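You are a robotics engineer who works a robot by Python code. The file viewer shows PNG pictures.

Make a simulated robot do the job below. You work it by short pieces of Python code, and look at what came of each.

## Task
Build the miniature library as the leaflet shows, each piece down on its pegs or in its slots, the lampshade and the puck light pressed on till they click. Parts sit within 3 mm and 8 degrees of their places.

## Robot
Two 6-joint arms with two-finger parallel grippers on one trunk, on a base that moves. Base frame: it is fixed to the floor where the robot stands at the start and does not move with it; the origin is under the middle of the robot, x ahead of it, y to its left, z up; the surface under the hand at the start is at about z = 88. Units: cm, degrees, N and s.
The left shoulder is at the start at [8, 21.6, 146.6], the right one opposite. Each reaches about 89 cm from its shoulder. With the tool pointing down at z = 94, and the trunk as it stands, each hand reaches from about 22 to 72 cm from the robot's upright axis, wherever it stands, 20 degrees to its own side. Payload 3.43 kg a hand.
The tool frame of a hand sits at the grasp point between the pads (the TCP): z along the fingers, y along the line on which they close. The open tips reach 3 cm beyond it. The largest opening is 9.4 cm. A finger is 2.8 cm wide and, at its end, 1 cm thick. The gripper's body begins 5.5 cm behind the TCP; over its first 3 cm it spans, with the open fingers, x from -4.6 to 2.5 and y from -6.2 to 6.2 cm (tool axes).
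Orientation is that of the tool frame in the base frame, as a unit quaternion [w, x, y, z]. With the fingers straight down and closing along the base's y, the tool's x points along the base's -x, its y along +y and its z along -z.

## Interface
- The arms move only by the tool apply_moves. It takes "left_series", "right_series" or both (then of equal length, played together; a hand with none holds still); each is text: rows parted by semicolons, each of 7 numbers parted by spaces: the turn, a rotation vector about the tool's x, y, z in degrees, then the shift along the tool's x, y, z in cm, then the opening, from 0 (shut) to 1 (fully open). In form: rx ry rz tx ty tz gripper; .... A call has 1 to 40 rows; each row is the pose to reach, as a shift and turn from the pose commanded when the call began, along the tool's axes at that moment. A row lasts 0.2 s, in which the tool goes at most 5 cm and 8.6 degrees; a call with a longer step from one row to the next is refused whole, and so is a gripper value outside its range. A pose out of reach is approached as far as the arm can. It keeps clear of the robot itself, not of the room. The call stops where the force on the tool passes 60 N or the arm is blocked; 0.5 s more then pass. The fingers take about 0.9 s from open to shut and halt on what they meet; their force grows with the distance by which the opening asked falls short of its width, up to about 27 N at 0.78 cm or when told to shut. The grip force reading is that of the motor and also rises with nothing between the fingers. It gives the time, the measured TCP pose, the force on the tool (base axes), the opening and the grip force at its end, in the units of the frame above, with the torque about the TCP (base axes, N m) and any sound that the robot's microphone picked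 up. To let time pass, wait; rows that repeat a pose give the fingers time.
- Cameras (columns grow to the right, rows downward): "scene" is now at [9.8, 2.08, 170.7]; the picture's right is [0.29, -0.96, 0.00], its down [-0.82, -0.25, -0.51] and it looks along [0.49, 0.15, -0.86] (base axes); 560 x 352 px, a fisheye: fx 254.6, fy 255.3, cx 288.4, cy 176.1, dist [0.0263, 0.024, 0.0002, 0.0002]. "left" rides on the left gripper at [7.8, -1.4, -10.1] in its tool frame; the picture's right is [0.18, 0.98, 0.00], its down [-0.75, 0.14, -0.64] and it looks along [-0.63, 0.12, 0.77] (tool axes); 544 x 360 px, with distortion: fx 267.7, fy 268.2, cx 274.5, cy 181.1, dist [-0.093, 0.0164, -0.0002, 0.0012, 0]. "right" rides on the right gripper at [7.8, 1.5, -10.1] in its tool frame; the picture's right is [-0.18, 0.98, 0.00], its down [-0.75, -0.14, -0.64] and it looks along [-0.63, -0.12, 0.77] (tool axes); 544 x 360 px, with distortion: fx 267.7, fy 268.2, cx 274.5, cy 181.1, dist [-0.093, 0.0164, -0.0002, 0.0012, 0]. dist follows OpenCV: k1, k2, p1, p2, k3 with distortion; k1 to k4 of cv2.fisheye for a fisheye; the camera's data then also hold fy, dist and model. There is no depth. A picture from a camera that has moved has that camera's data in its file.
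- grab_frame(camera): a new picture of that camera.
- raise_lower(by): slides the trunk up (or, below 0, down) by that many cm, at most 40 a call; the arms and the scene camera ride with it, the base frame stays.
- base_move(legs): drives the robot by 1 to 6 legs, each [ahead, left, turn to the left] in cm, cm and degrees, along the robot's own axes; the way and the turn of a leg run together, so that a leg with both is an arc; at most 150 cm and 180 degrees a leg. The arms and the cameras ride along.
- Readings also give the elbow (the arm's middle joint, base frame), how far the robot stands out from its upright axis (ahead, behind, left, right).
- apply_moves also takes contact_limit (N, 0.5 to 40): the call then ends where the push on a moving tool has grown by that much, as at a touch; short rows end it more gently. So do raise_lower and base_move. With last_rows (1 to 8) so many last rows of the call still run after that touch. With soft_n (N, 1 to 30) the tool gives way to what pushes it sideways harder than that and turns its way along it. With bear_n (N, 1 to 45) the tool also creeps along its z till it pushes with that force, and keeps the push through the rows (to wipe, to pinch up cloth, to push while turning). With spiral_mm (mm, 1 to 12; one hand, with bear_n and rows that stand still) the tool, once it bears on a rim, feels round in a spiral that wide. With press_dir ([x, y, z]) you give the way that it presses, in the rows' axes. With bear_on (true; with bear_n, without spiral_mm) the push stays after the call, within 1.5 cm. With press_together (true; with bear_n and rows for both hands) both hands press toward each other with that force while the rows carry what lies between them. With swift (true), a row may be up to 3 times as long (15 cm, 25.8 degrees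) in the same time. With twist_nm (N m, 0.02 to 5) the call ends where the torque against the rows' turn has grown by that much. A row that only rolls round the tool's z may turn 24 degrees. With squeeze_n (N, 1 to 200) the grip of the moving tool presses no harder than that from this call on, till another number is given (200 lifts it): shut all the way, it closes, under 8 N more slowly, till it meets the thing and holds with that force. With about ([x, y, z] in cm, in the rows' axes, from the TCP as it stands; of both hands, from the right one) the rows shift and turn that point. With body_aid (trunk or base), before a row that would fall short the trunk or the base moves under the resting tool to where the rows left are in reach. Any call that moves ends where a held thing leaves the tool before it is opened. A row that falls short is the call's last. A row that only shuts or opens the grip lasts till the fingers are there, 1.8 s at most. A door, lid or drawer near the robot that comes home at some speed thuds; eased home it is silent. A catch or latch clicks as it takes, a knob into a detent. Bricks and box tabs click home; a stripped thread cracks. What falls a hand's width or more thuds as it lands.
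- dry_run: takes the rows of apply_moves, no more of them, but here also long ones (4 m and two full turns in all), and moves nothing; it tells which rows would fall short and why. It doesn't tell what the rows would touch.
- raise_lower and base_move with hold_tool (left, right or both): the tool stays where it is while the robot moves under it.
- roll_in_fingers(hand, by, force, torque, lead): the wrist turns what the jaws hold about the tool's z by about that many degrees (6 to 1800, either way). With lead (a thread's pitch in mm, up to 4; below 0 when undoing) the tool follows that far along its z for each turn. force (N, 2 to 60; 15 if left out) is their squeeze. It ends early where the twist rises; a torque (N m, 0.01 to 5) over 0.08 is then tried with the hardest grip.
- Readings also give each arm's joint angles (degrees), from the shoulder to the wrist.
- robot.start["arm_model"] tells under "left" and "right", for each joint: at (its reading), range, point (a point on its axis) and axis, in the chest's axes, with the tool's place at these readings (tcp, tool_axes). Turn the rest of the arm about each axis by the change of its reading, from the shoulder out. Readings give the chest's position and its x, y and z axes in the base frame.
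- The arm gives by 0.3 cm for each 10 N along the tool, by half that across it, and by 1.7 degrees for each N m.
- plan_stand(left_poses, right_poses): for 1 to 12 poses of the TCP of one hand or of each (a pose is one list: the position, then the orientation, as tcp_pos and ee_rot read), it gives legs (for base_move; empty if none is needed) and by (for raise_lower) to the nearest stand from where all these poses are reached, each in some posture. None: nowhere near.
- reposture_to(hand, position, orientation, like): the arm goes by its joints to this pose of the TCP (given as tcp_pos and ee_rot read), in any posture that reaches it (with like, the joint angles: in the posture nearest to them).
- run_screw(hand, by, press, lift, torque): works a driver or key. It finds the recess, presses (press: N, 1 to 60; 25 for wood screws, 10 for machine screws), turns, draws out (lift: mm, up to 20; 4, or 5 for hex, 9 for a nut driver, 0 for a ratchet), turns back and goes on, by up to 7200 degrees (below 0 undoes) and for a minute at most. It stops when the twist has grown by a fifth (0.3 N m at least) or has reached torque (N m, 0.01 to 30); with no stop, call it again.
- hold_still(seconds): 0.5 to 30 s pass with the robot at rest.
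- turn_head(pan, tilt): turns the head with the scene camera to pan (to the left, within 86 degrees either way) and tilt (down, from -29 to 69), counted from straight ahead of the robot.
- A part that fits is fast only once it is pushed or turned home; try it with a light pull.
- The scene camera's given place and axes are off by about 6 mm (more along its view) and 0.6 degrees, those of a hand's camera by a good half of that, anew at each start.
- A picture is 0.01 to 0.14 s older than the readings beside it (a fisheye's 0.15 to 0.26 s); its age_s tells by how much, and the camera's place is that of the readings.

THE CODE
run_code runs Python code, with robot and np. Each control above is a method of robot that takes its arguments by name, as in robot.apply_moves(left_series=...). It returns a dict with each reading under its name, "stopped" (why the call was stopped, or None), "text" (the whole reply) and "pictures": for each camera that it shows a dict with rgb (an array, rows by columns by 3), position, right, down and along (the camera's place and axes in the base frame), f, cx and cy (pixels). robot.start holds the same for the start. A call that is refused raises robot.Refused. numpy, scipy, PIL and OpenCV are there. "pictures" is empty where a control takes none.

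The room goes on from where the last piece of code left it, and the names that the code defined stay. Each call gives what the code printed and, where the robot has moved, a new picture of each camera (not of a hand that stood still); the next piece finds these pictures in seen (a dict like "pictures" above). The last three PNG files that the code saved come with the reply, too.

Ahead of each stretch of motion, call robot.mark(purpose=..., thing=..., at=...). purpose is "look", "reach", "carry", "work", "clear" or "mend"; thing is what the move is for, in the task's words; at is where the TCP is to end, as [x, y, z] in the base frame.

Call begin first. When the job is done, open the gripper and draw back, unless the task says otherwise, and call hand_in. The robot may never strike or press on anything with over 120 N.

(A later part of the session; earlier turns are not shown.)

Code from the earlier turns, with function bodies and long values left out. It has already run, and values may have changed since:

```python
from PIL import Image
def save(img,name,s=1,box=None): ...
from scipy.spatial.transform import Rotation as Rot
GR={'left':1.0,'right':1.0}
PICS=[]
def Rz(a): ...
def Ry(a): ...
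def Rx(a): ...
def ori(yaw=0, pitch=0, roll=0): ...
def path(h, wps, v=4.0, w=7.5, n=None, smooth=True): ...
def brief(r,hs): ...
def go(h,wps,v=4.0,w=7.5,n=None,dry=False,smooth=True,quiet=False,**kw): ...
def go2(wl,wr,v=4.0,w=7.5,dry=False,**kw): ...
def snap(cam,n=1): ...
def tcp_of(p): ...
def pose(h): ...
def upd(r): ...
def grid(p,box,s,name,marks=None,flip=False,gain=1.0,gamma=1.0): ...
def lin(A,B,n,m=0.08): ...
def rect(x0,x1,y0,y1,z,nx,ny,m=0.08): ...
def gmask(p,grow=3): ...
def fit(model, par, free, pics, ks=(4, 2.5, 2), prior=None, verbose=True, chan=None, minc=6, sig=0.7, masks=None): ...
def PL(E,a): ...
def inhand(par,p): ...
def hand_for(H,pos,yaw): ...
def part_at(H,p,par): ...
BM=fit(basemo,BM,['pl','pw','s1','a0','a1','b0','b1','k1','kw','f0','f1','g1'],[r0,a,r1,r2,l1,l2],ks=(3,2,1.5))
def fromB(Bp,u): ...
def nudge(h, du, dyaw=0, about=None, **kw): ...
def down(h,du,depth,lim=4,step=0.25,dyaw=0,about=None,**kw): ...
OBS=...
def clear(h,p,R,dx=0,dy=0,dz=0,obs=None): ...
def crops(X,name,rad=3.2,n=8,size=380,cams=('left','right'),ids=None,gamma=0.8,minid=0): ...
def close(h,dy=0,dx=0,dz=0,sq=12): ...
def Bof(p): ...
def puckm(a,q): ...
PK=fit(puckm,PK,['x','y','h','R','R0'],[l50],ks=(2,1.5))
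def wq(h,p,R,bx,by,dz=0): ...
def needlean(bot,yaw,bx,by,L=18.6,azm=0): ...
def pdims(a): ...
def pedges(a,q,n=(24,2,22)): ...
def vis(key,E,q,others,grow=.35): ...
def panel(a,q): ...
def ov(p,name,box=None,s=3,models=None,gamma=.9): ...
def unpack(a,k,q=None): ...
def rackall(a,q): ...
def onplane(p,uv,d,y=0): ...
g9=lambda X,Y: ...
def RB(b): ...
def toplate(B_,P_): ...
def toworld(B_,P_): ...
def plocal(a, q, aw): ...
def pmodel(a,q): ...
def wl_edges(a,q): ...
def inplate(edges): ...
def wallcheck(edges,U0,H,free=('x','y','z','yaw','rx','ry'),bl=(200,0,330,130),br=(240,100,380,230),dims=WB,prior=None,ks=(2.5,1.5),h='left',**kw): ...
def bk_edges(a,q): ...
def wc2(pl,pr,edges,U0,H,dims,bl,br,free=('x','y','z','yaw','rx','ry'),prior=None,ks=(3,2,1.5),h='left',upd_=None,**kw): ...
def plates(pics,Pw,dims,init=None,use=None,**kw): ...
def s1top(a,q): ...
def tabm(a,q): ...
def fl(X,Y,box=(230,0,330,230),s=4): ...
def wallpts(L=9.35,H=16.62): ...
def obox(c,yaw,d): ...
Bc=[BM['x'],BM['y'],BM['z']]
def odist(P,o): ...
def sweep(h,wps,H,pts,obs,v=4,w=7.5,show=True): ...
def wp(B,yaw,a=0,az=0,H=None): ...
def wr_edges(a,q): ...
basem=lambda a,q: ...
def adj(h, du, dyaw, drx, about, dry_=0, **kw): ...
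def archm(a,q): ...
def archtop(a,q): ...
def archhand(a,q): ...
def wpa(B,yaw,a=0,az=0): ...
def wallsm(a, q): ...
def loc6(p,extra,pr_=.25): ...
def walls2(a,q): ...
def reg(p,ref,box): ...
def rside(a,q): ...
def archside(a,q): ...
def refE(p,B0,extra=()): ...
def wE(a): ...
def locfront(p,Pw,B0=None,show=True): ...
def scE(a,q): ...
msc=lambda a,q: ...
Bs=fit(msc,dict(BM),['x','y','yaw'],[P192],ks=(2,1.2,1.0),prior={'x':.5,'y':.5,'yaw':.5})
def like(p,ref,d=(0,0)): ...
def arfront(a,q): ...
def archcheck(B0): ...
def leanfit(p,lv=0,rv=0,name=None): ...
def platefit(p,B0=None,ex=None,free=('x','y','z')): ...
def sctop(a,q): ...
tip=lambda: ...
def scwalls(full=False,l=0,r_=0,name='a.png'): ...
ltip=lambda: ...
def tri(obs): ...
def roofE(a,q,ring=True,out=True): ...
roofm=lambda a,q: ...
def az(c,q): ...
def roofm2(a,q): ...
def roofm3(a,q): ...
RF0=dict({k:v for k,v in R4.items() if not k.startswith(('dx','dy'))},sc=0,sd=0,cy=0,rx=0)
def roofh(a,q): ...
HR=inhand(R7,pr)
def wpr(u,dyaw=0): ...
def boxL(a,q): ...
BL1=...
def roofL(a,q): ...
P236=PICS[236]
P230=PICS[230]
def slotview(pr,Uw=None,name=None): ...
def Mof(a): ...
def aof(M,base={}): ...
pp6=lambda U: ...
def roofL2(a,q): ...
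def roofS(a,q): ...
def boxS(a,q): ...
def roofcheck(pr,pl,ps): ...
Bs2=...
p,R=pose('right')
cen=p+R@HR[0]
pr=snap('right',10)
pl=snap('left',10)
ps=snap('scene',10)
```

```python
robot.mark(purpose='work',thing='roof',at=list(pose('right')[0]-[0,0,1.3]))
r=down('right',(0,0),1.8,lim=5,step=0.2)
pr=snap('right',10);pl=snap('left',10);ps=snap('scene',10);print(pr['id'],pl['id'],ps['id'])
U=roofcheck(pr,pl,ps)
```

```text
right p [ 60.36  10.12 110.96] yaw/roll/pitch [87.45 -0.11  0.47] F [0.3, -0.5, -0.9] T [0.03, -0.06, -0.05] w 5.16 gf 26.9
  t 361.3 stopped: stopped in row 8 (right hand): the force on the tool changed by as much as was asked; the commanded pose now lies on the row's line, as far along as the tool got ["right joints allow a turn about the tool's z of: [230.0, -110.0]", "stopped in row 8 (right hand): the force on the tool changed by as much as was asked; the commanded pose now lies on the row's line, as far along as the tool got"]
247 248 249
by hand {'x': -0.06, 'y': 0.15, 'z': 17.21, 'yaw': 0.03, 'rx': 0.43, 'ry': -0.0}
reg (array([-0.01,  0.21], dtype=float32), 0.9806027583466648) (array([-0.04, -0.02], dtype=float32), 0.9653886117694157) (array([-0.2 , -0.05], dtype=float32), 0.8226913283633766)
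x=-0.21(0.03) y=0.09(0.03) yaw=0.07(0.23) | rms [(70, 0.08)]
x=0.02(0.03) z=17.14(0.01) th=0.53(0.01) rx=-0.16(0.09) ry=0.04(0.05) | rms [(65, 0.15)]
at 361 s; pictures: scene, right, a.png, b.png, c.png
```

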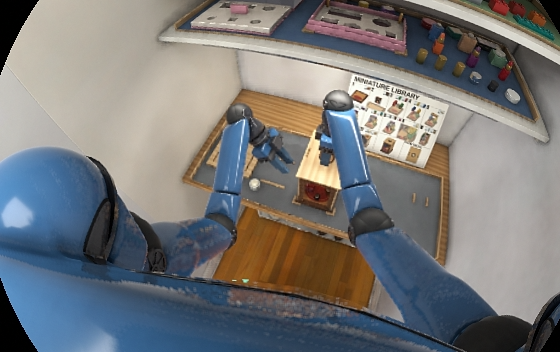

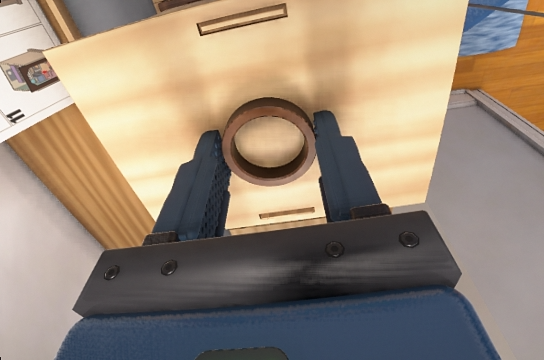

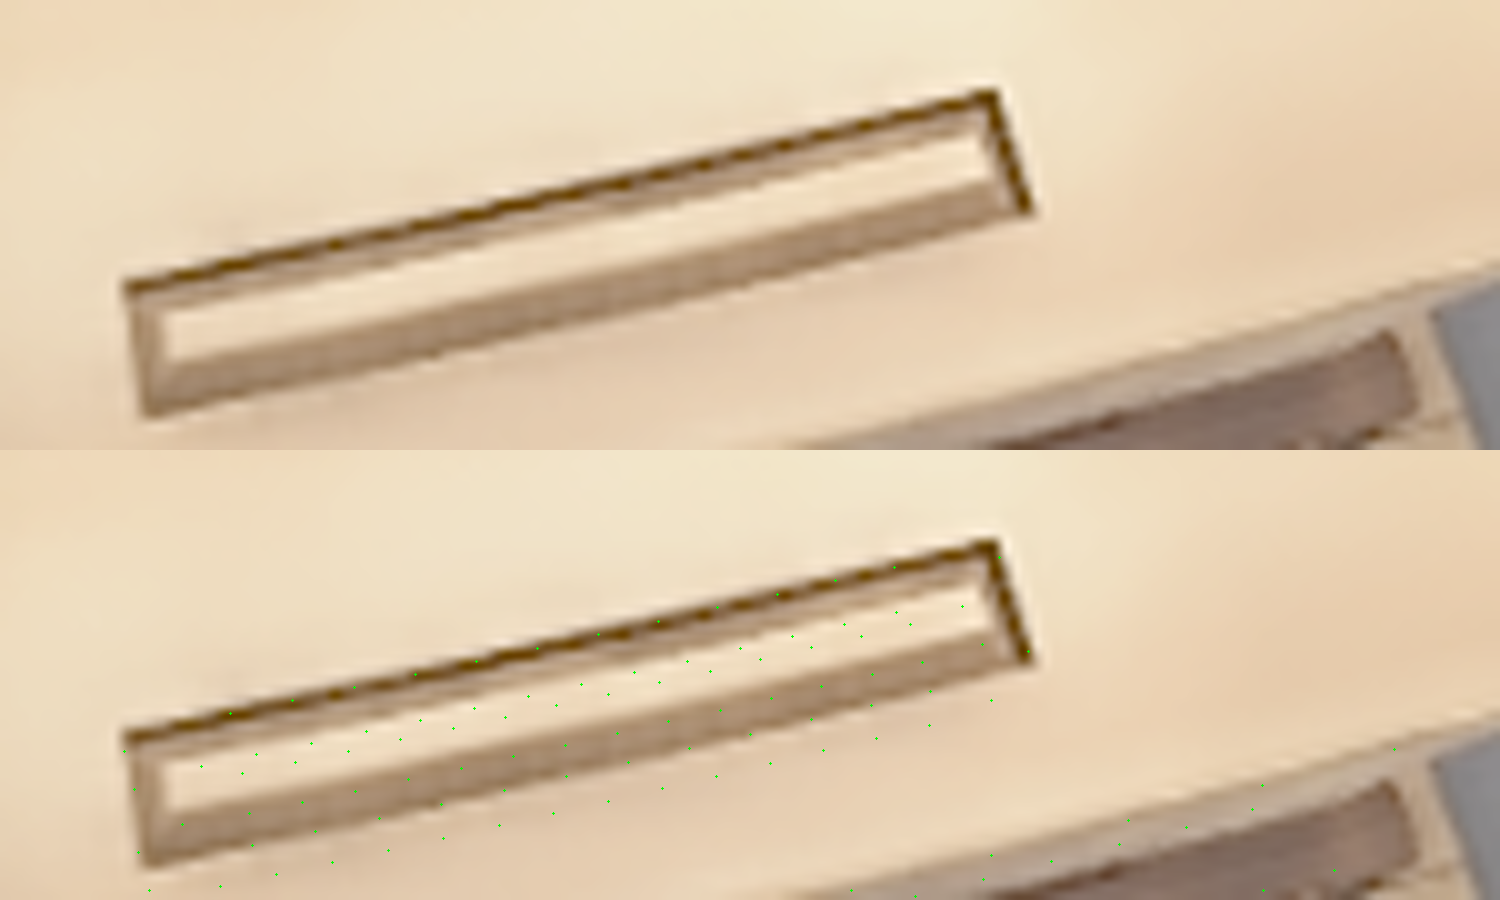

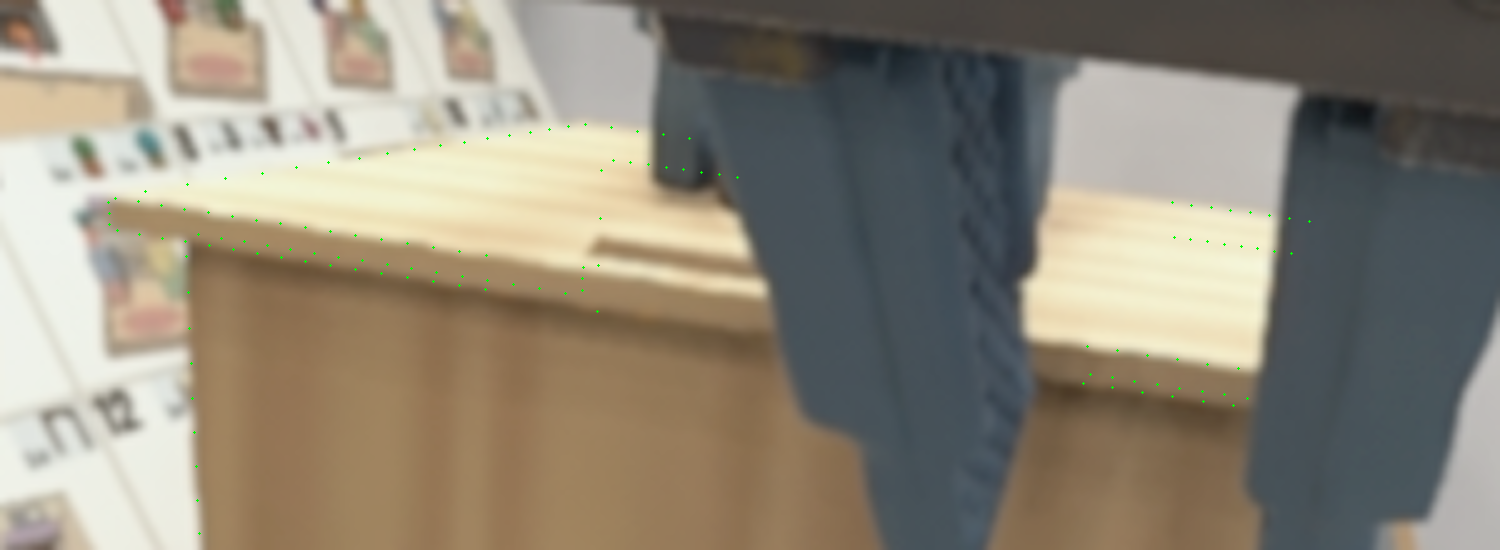

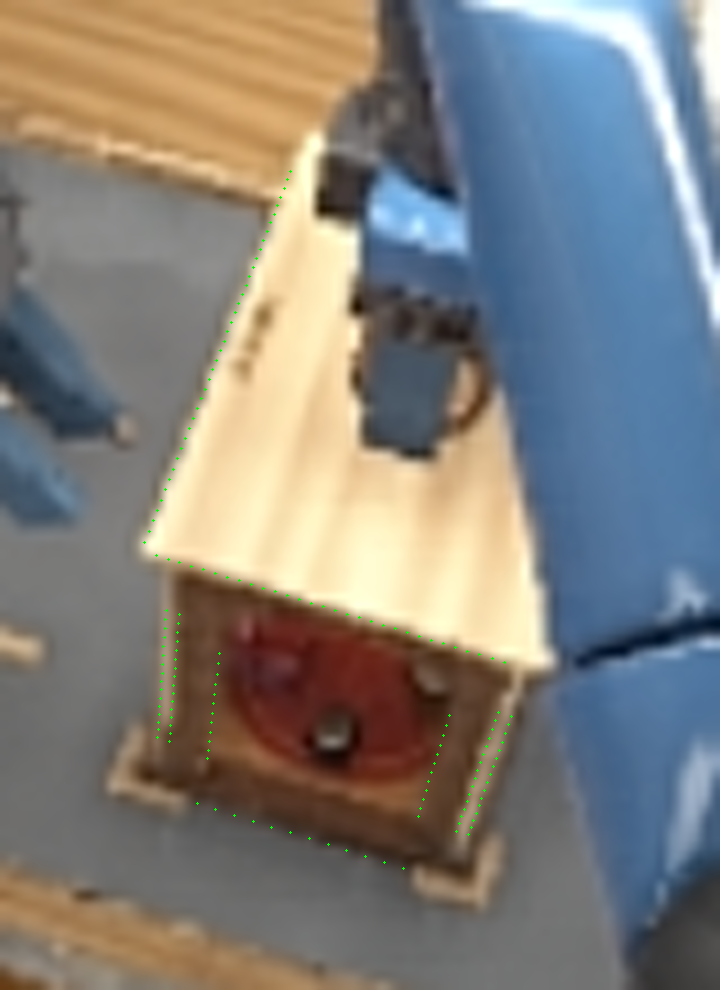

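```python
print(PK)
crops((52.34,34.72,89.8),'a.png',rad=3.3,n=8,size=380)
pp_=[p for p in PICS if p['id'] in(235,)][0]
grid(PICS[235],(30,105,140,215),9,'b.png',flip=True);
```

```text
{'x': 52.34476481514822, 'y': 34.71975566271797, 'z': 88.72, 'yaw': 0, 'R': 2.0155570980809516, 'R0': 2.0242817133134827, 'h': 2.027343844254785}
at 361 s; pictures: a.png, b.png
```

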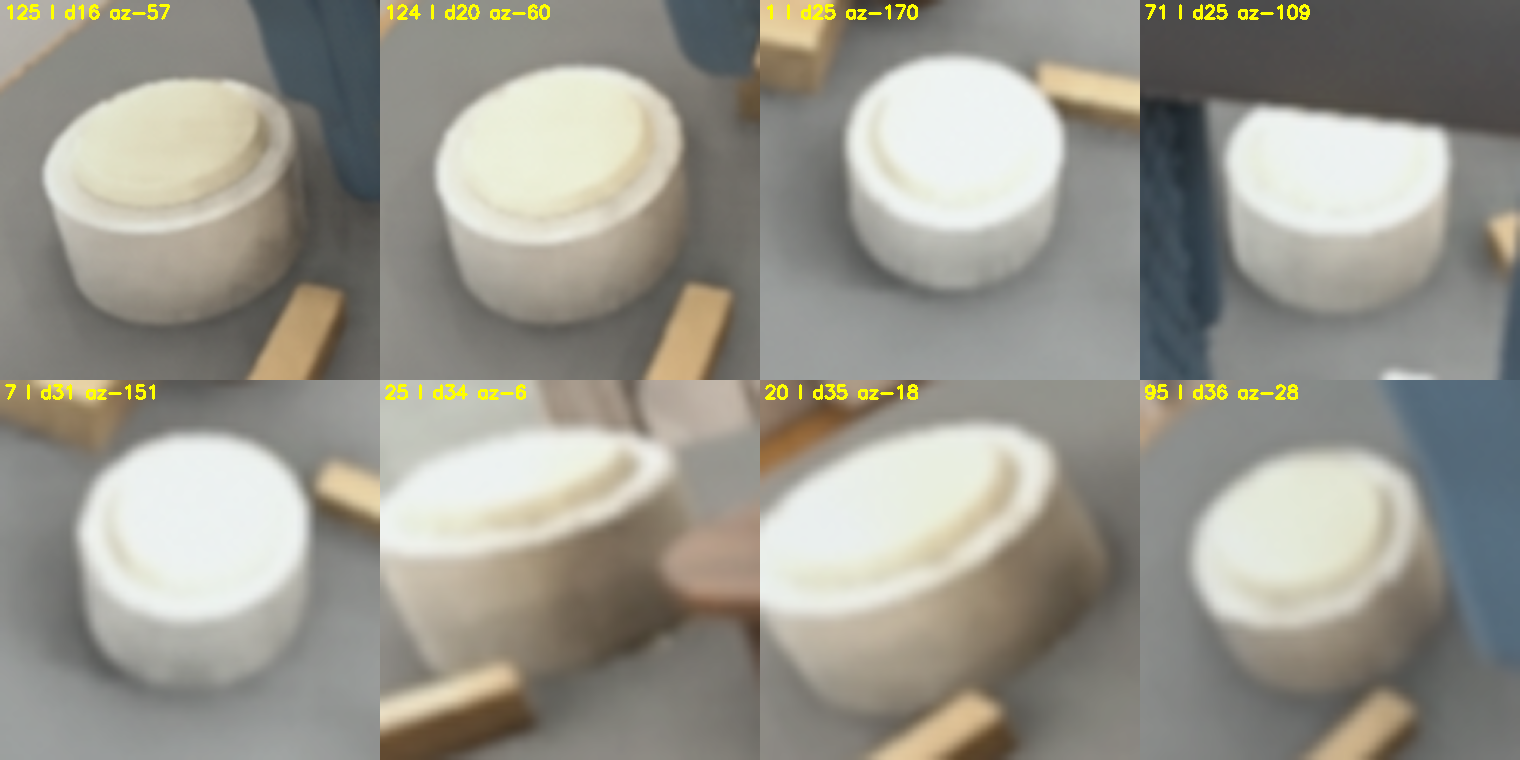

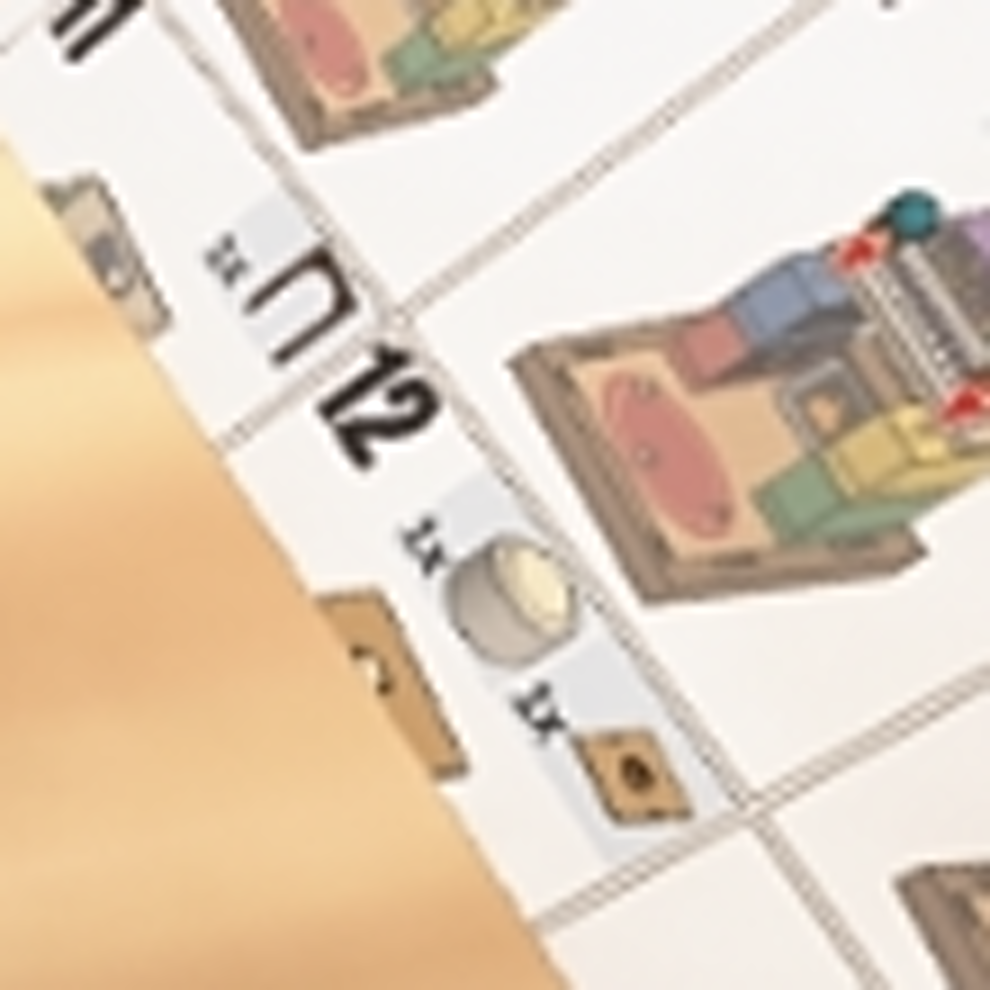

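```python
top=fromB(BM,(0,0,17.03))
for pi in(0,10,15,20):
    R=ori(-2.7,pi);P=top+[0.7,0,1.6+1.5]-R[:,2]*3;clear('left',P,R,obs={'shelf':OBS['shelf']})
pL,RL=pose('left');pR,RR=pose('right')
RP=ori(-2.7,14);Pph=np.array([52.34+0.5,34.72,88.72+1.5+3.2])-RP[:,2]*3
Ppark=fromB(BM,(0.6,-10.2,20.6));Rpark=ori(87.3,38)
wl=[(pL+[-0.3,2.5,-0.3],ori(-86,36),0.35),((52.3,31,104.5),ori(-45,25),0.55),((52,34.5,99),ori(-10,16),0.62),(Pph,RP,0.62)]
wr=[(pR+[0,0,1.7],RR,0.7),(pR+[0,-3.5,1.9],ori(87.3,8),0.8),(pR+[0.2,-8,1.2],ori(87.3,28),1.0),(Ppark,Rpark,1.0)]
for w in wr: clear('right',*w[:2],obs={'shelf':OBS['shelf']})
for w in wl: clear('left',*w[:2],obs={'shelf':OBS['shelf']})
```

```text
left [ 61.2  10.1 113.7] err 0.16 [ -19.   37.    0.   79.    0. -115.   16.] {'shelf': 4.9}
left [ 60.6  10.1 113.6] err 0.00 [ -20.   30.    0.   89.   -3. -110.   16.] {'shelf': 5.3}
left [ 60.4  10.1 113.6] err 0.00 [ -21.   27.    0.   93.   -5. -107.   16.] {'shelf': 6.3}
left [ 60.1  10.1 113.5] err 0.00 [ -21.   24.    0.   97.   -6. -103.   16.] {'shelf': 7.9}
right [ 60.4  10.1 112.7] err 0.00 [ -26.   40.    0.   71.    0. -111.  -61.] {'shelf': 5.8}
right [ 60.4   6.6 112.9] err 0.00 [ -21.   36.    0.   79.    8. -111.  -64.] {'shelf': 5.8}
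right [ 60.6   2.1 112.2] err 0.00 [  -9.   29.    0.   84.   29. -105.  -69.] {'shelf': 8.7}
right [ 60.6  -0.2 111.2] err 0.00 [  -3.   27.    0.   83.   39. -102.  -73.] {'shelf': 11.7}
left [ 53.3  25.5 108.8] err 0.00 [  13.   16.    0.   96.   39. -113.  -83.] {'shelf': 14.7}
left [ 52.3  31.  104.5] err 0.00 [ 14.   6.   0. 106.  21. -97. -54.] {'shelf': 19.8}
left [52.  34.5 99. ] err 0.00 [ 12.   4.   0.  99.   6. -89. -21.] {'shelf': 23.4}
left [52.1 34.8 96.3] err 0.00 [ 11.   5.   0.  94.   3. -85. -13.] {'shelf': 25.2}
at 361 s; pictures: none, as the robot has not moved
```

```python
robot.mark(purpose='clear',thing='roof',at=list(Ppark))
r=upd(robot.apply_moves(right_series='0 0 0 0 0 0.1 0; 0 0 0 0 0 0.1 0.72'));GR['right']=0.72;brief(r,['right'])
pr=snap('right',8);pl=snap('left',10);ps=snap('scene',10);print(pr['id'],pl['id'],ps['id'])
U=roofcheck(pr,pl,ps)
pL,RL=pose('left');pR,RR=pose('right')
RP=ori(-2.7,15);Pph=np.array([52.34+0.4,34.72,88.72+1.66+3.0])-RP[:,2]*3
wl=[(pL+[-0.3,2.5,-0.3],ori(-86,36),0.35),((52.3,31,104.5),ori(-45,25),0.55),((52,34.5,99),ori(-10,16),0.62),(Pph,RP,0.62)]
wr=[(pR+[0,0,1.8],RR,0.72),(pR+[0,-3.5,2.0],ori(87.3,8),0.8),(pR+[0.2,-8,1.3],ori(87.3,28),1.0),(Ppark,Rpark,1.0)]
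r=go2(wl,wr,v=3.0,dry=True)
n=max(len(path('left',wl,3.0,7.5)),len(path('right',wr,3.0,7.5)))+1
fr=np.array([(x,s*y,z) for x in(-1.4,0,1.4) for s in(-1,1) for y in(0,1) for z in(2,3)])
for P,R_,g in path('right',wr,3.0,7.5,n):
    F=fr.copy();F[:,1]=np.sign(fr[:,1]+1e-3)*(g*4.7+abs(fr[:,1]));X=(P+F@R_.T-Bc)@Rz(-2.7);print(np.round(X.min(0),2),np.round(X.max(0),2),round(g,2))
```

```text
right p [ 60.16  10.01 110.63] yaw/roll/pitch [87.51 -0.04  0.48] F [-0.2, 0.1, -0.9] T [0.0, 0.0, 0.02] w 6.74 gf 0.0
  t 362.3 stopped: None ["right joints allow a turn about the tool's z of: [230.0, -110.0]"]
250 251 252
by hand {'x': -0.26, 'y': 0.04, 'z': 16.88, 'yaw': 0.09, 'rx': 0.45, 'ry': 0.07}
reg (array([ 0.17, -0.03], dtype=float32), 0.9793139769647238) (array([-0.04, -0.04], dtype=float32), 0.9633755523808655) (array([-0.12, -0.05], dtype=float32), 0.8214440365462726)
x=-0.03(0.03) y=0.09(0.03) yaw=0.14(0.24) | rms [(70, 0.08)]
x=-0.05(0.04) z=17.14(0.01) th=0.52(0.01) rx=-0.15(0.09) ry=0.04(0.05) | rms [(63, 0.17)]
15 every row is in reach
[-4.69 -1.46 17.8 ] [ 4.09  1.38 18.83] 0.72
[-4.7  -1.61 18.86] [ 4.11  1.23 19.9 ] 0.72
[-4.78 -2.74 18.87] [ 4.3   0.13 20.04] 0.75
[-4.85 -3.87 18.89] [ 4.49 -0.97 20.18] 0.78
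[-4.92 -4.83 18.86] [ 4.68 -1.91 20.28] 0.81
[-5.01 -5.4  18.71] [ 4.89 -2.45 20.27] 0.84
[-5.09 -5.97 18.56] [ 5.1  -3.01 20.26] 0.87
[-5.17 -6.54 18.43] [ 5.31 -3.56 20.25] 0.9
[-5.25 -7.1  18.31] [ 5.51 -4.13 20.25] 0.93
[-5.33 -7.66 18.19] [ 5.72 -4.7  20.25] 0.96
[-5.41 -8.22 18.09] [ 5.93 -5.28 20.26] 0.99
[-5.35 -8.76 17.89] [ 6.05 -5.84 20.17] 1.0
[-5.25 -9.3  17.67] [ 6.15 -6.41 20.05] 1.0
[-5.15 -9.83 17.46] [ 6.25 -6.99 19.94] 1.0
[ -5.1  -10.07  17.37] [ 6.3  -7.25 19.89] 1.0
at 362 s; pictures: scene, right, a.png, b.png, c.png
```

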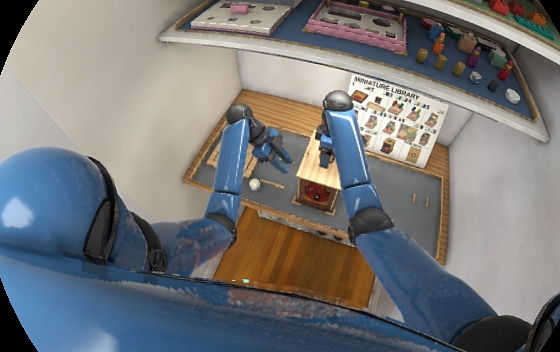

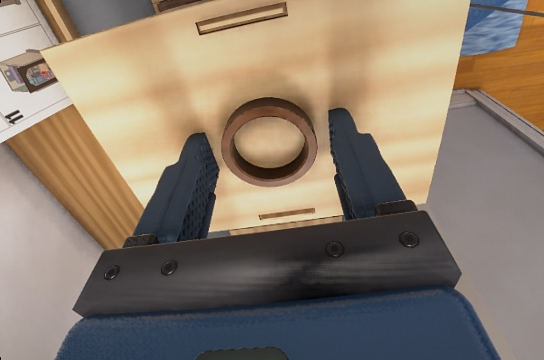

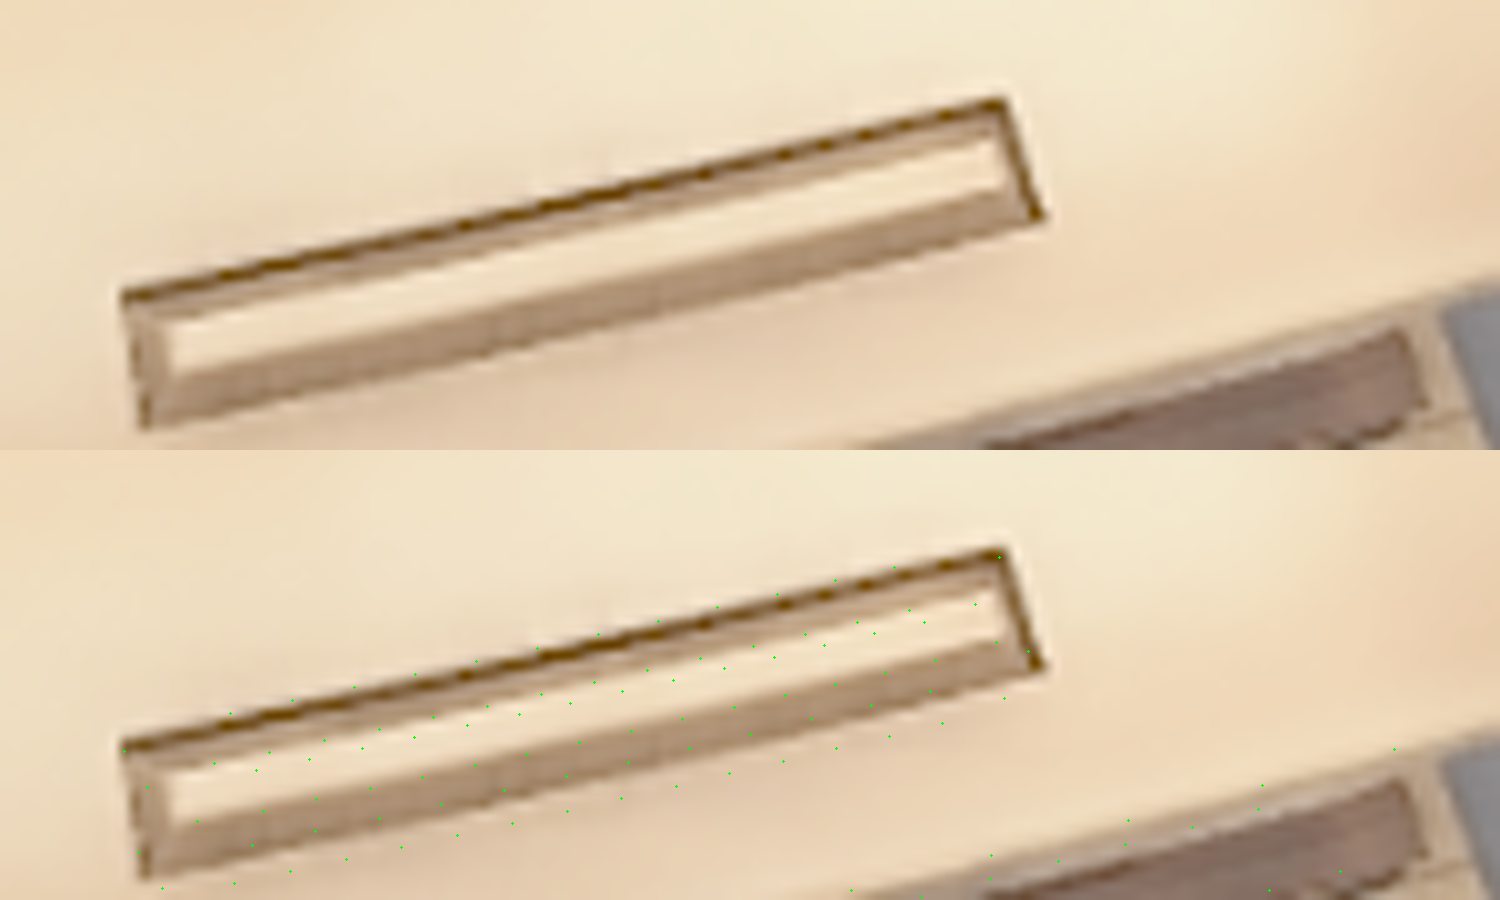

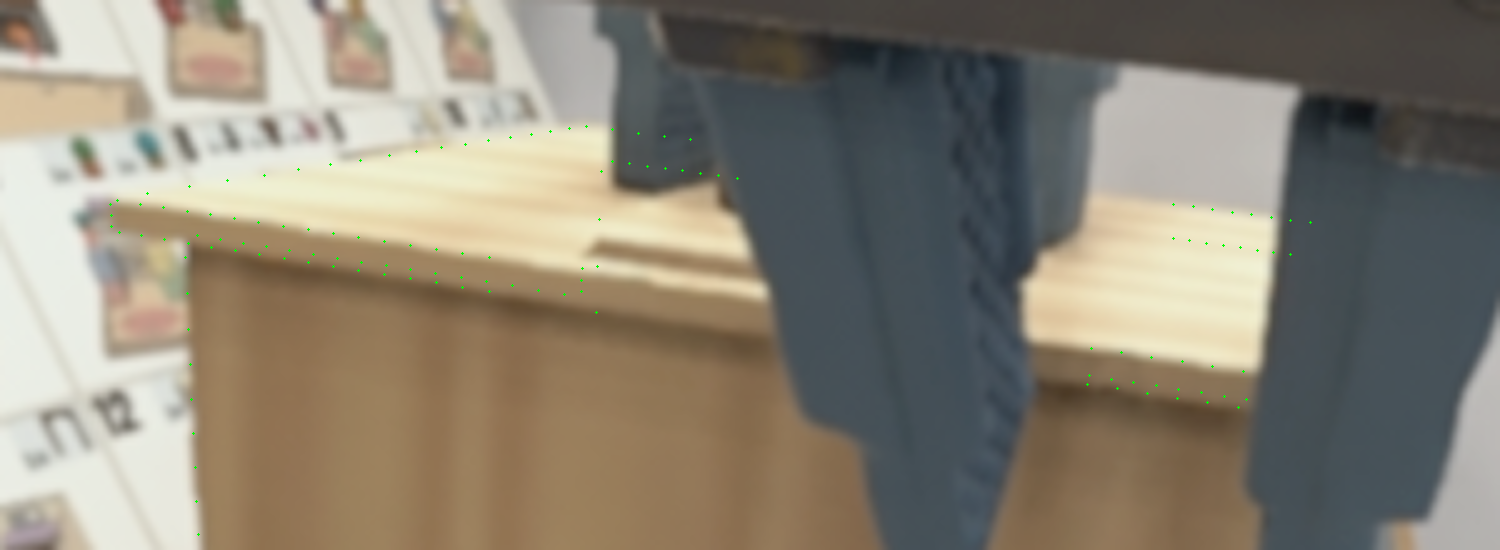

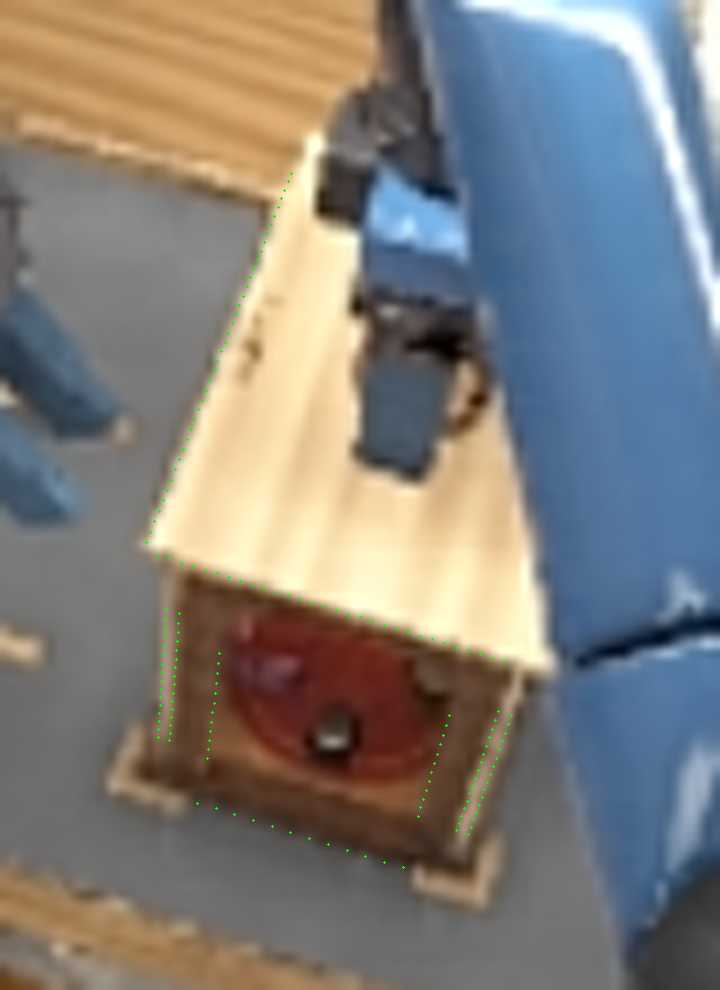

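```python
Ppark=fromB(BM,(0.6,-10.4,21.4))
wr=[(pR+[0,0,1.8],RR,0.72),(pR+[0,-3.5,2.1],ori(87.3,8),0.8),(pR+[0.2,-8,1.8],ori(87.3,28),1.0),(Ppark,Rpark,1.0)]
r=go2(wl,wr,v=3.0,dry=True)
if 'every row' in r['text']:
    robot.mark(purpose='reach',thing='puck light',at=list(Pph))
    r=go2(wl,wr,v=3.0)
    pr=snap('right',8);pl=snap('left',8);ps=snap('scene',6);print(pr['id'],pl['id'],ps['id'])
    PK1=fit(puckm,PK,['x','y'],[pl],ks=(6,3,1.5));PK1=fit(puckm,PK1,['x','y','R','R0','h'],[pl],ks=(2,1.2))
    ov(pl,'a.png',(170,0,380,170),6,[(puckm,PK1)]);save(pr['rgb'][::-1,::-1],'b.png',2.5);grid(ps,(270,105,385,225),8,'c.png')
```

```text
15 every row is in reach
left p [52.11 34.74 96.06] yaw/roll/pitch [-2.64  0.1  15.13] F [0.3, -0.2, -0.9] T [-0.01, -0.01, -0.01] w 5.76 gf 0.1
right p [ 60.69  -0.41 112.08] yaw/roll/pitch [87.25 -0.   37.71] F [-0.2, 0.4, 0.5] T [-0.01, 0.01, -0.02] w 9.34 gf 0.2
  t 366.2 stopped: None ["left joints allow a turn about the tool's z of: [150.0, -180.0]", "right joints allow a turn about the tool's z of: [240.0, -100.0]"]
253 254 255
x=52.57(0.01) y=34.50(0.01) | rms [(42, 0.3)]
x=52.55(0.03) y=34.50(0.01) R=2.01(0.02) R0=2.00(0.02) h=2.03(0.04) | rms [(42, 0.13)]
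at 366 s; pictures: scene, right, left, a.png, b.png, c.png
```

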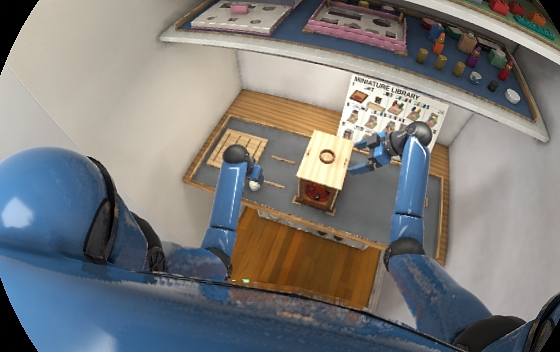

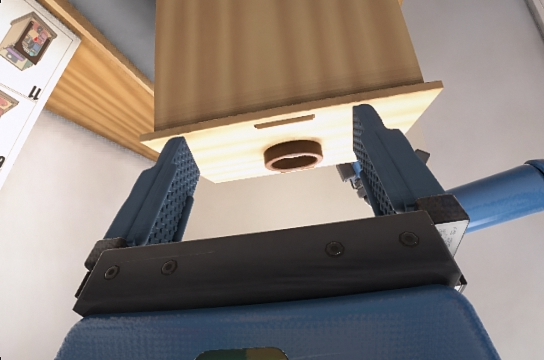

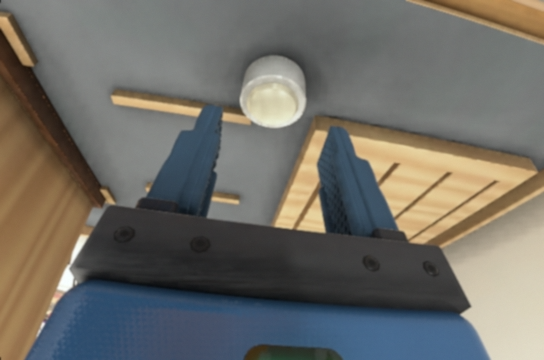

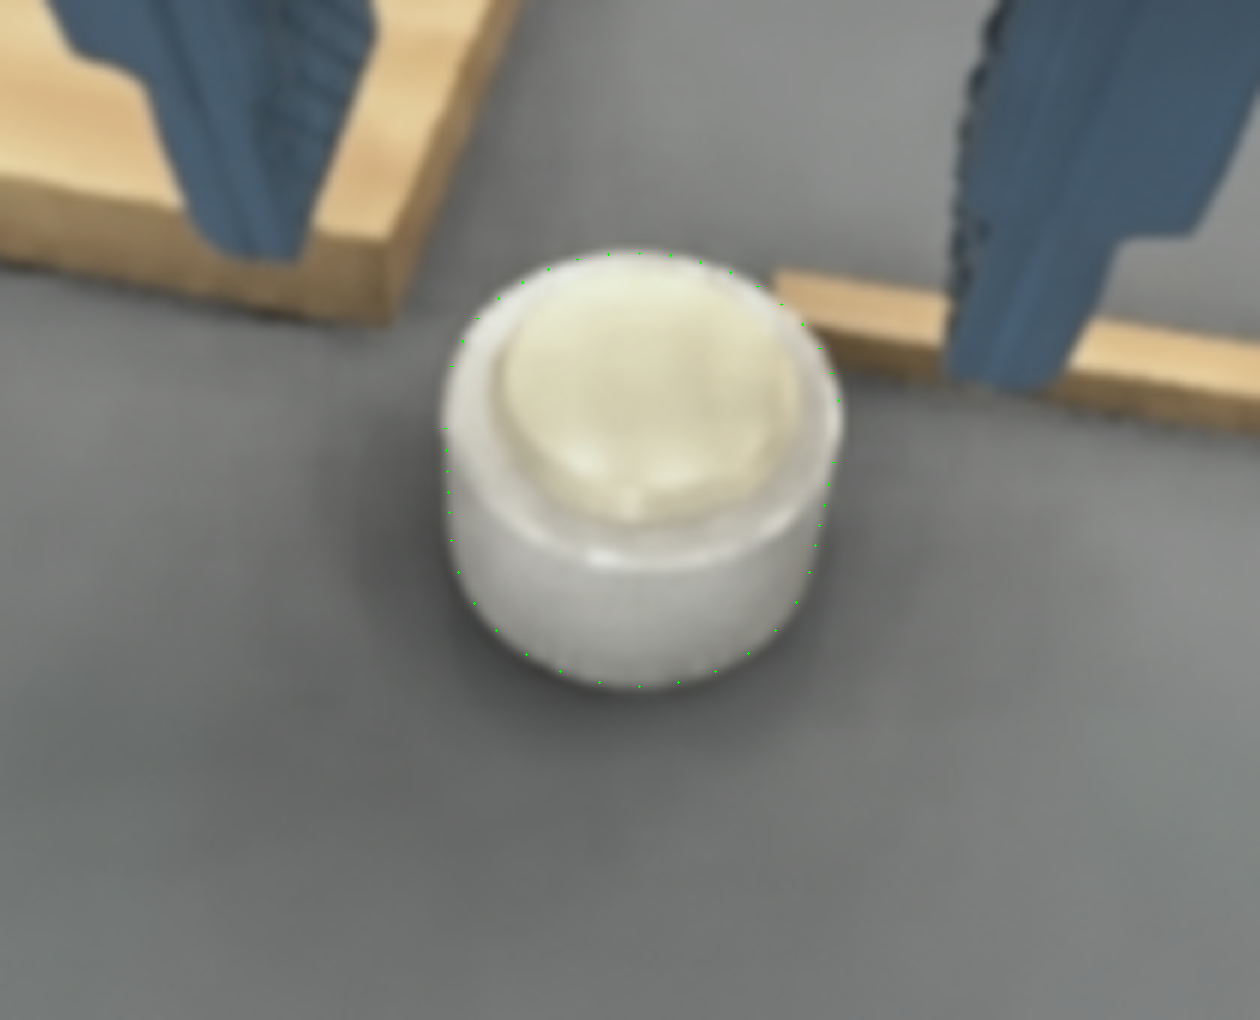

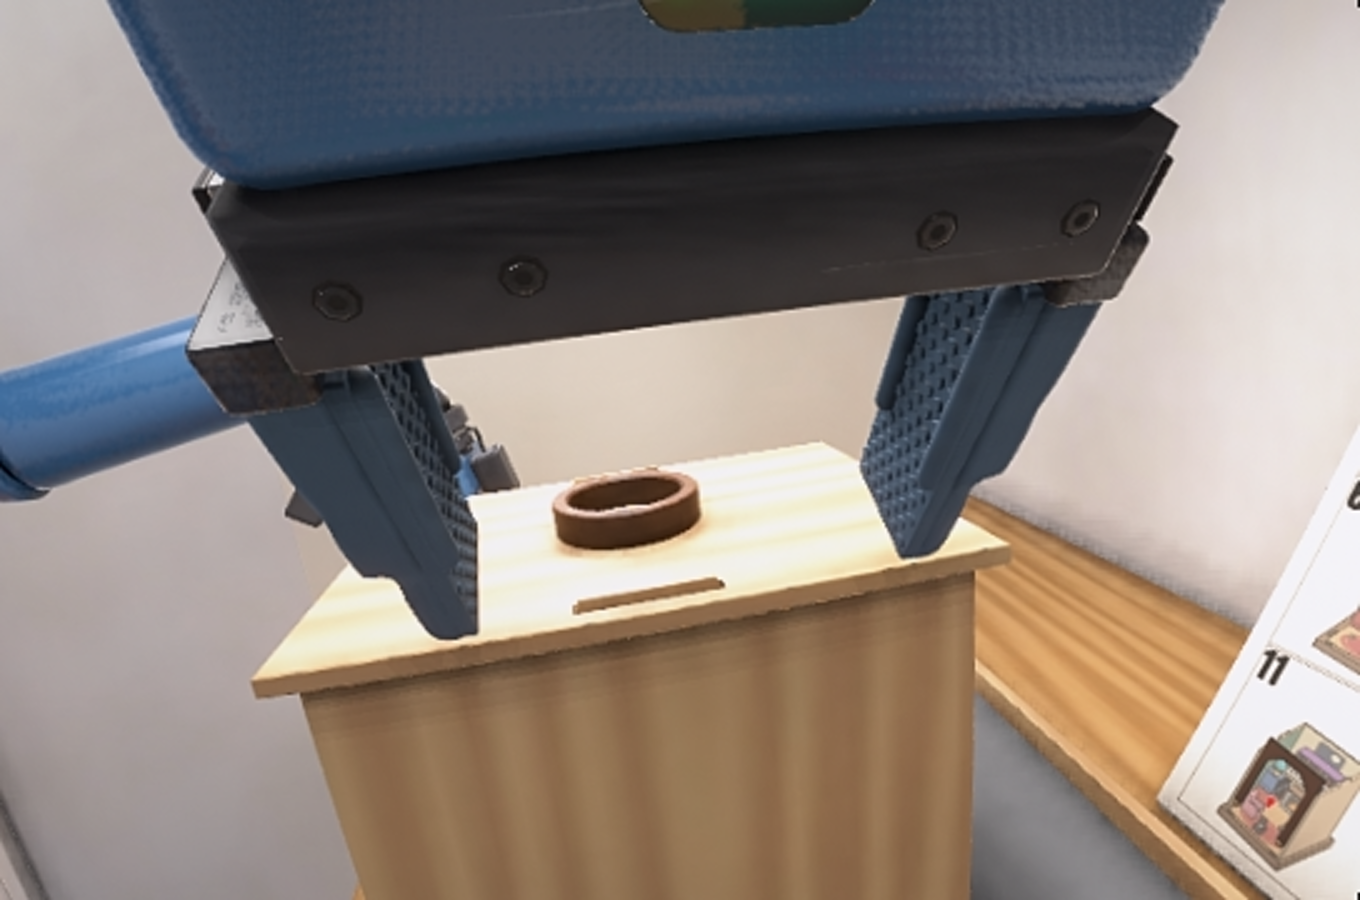

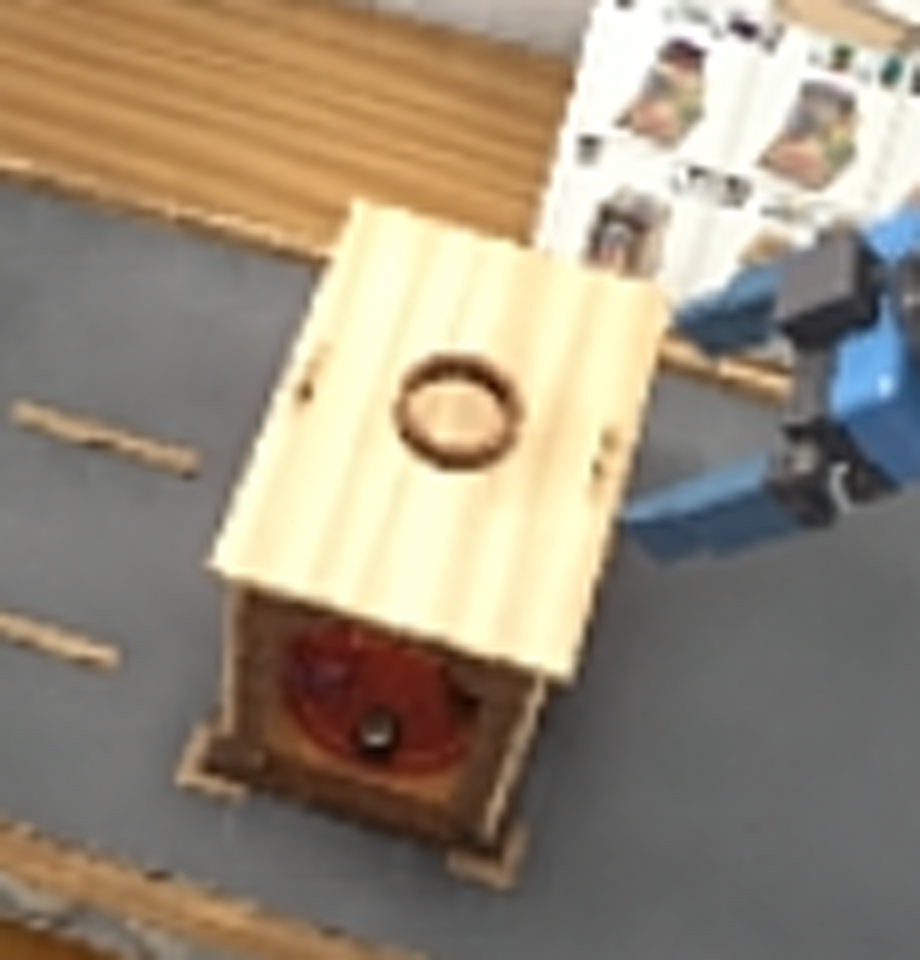

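```python
Pg=np.array([52.56+0.55,34.5-0.03,88.72+1.68])-RP[:,2]*3
robot.mark(purpose='reach',thing='puck light',at=list(Pg))
r=go('left',[(Pg,RP,0.54)],v=1.3,contact_limit=5);print(Pg)
pl=snap('left',10);print(pl['id'])
PK2=dict(PK1,R=2.005,R0=2.005,h=2.03)
PK2=fit(puckm,PK2,['x','y'],[pl],ks=(6,3,1.5));PK3=fit(puckm,PK2,['x','y','z'],[pl],ks=(2,1.2))
ov(pl,'a.png',(190,20,360,190),6,[(puckm,PK3)])
t,R=tcp_of(pl)
for K in(PK2,PK3):
    c=np.array([K['x'],K['y'],K['z']]);print(R.T@(c-t),'corner',(t+R@[1.4,0,3]-c),'front',(t+R@[-1.4,0,3]-c))
```

```text
left p [52.17 34.68 93.49] yaw/roll/pitch [-2.49  0.2  15.05] F [0.0, 0.1, -0.4] T [-0.01, -0.01, -0.01] w 5.16 gf 0.0
  t 367.9 stopped: None ["left joints allow a turn about the tool's z of: [150.0, -180.0]"]
[52.33 34.51 93.3 ]
256
x=52.67(0.01) y=34.62(0.01) | rms [(41, 0.69)]
x=52.55(0.02) y=34.61(0.01) z=88.88(0.03) | rms [(40, 0.13)]
[ 0.75 -0.06  4.74] corner [-1.07  0.1   1.51] front [ 1.63 -0.02  2.24]
[ 0.83 -0.07  4.55] corner [-0.95  0.1   1.35] front [ 1.75 -0.02  2.08]
at 368 s; pictures: scene, left, a.png
```

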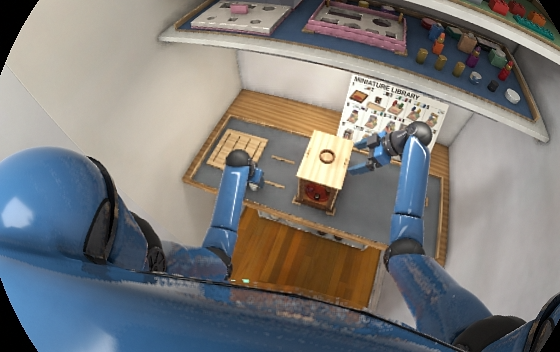

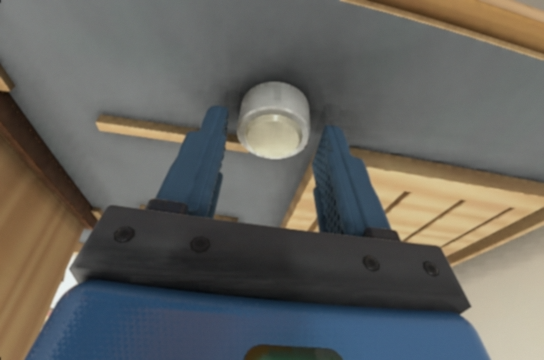

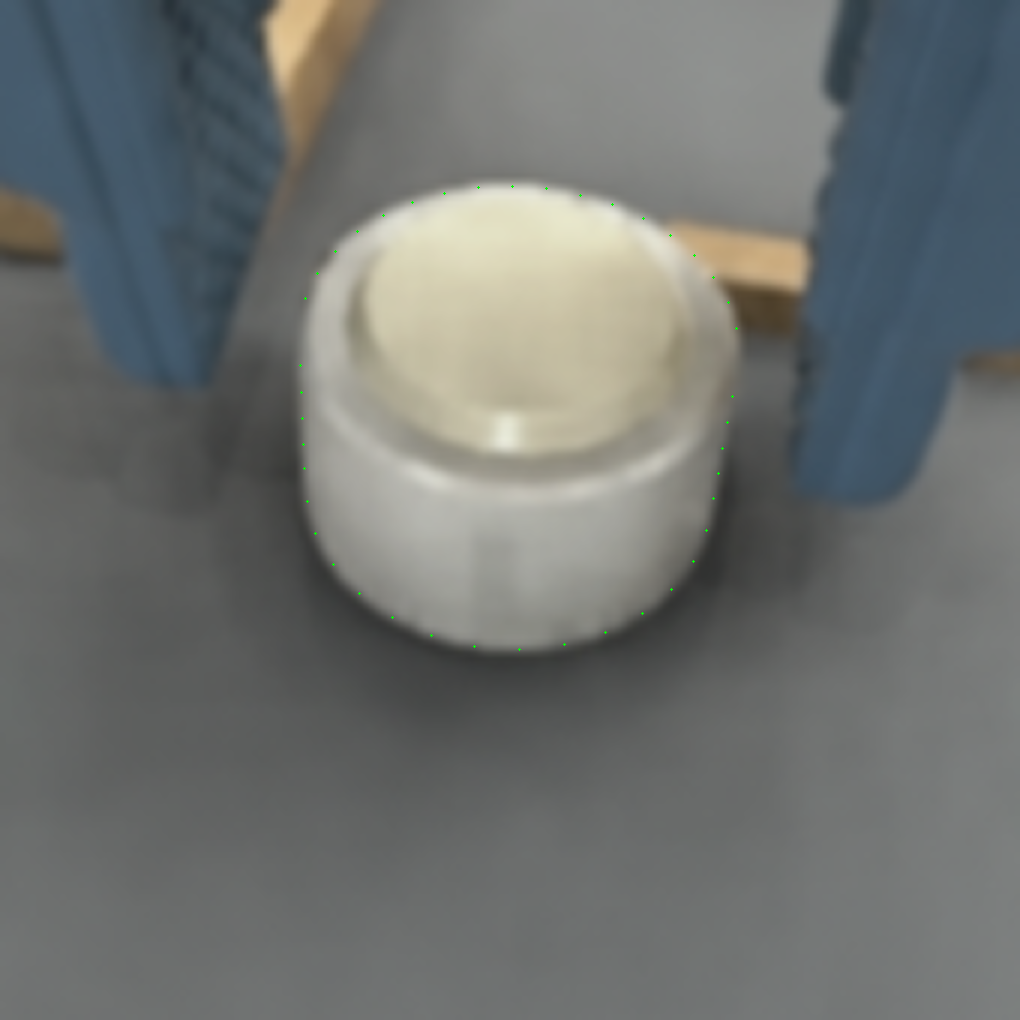

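```python
r=close('left',-0.07,-0.1,0.06,sq=200)
p0,R0_=pose('left');pg=snap('left',10)
PK4=fit(puckm,PK3,['x','y','z'],[pg],ks=(4,2,1.2));HP=inhand(dict(PK4,yaw=-2.5,rx=0,ry=0),pg);print(HP[0])
robot.mark(purpose='carry',thing='puck light',at=[60,10.06,112])
def wpp(u): return hand_for(HP,fromB(BM,u),BM['yaw'])
wps=[(p0+[0,0,3],R0_),(p0+[1.5,-1.5,11],R0_),wpp((-4.0,16,18.6)),wpp((-2,8,19.2)),wpp((0,0,18.85))]
for P,R_ in wps: clear('left',P,R_,obs={'shelf':OBS['shelf']})
pk=np.array([(2*np.cos(a),2*np.sin(a),0) for a in np.arange(0,6.28,.4)])
OB6={'roof':obox(Bc,-2.7,(-10.1,10.1,-7.3,7.3,0,17.5)),'ring':obox(Bc,-2.7,(-2.6,2.6,-2.6,2.6,0,18.3))}
rows=sweep('left',wps,HP,pk,OB6,v=3.0)
r=go('left',wps,v=3.0,dry=True)
ov(pg,'a.png',(190,20,360,190),6,[(puckm,PK4)]);
```

```text
left p [52.32 34.41 93.33] yaw/roll/pitch [-2.71  0.12 15.04] F [-0.1, -0.2, 0.8] T [0.04, 0.02, 0.0] w 3.91 gf 26.9
  t 369.1 stopped: None ["left joints allow a turn about the tool's z of: [150.0, -180.0]"]
x=52.63(0.03) y=34.41(0.01) z=88.70(0.03) | rms [(26, 0.11)]
[ 0.9  -0.    4.55]
left [52.3 34.4 96.3] err 0.00 [ 10.   5.   0.  94.   3. -84. -13.] {'shelf': 25.4}
left [ 53.8  32.9 104.3] err 0.00 [  8.   9.   0. 104.   3. -98. -10.] {'shelf': 17.7}
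left [ 56.9  26.2 113.8] err 0.00 [  -2.   18.    0.  109.    0. -112.   -1.] {'shelf': 8.4}
left [ 58.5  18.2 114.4] err 0.00 [ -12.   22.    0.  103.   -3. -111.    8.] {'shelf': 6.8}
left [ 60.2  10.1 114. ] err 0.00 [ -21.   27.    0.   94.   -5. -107.   16.] {'shelf': 6.1}
15 {'roof': (1.3, 14), 'ring': (0.5, 14)}
15 every row is in reach
at 369 s; pictures: scene, left, a.png
```

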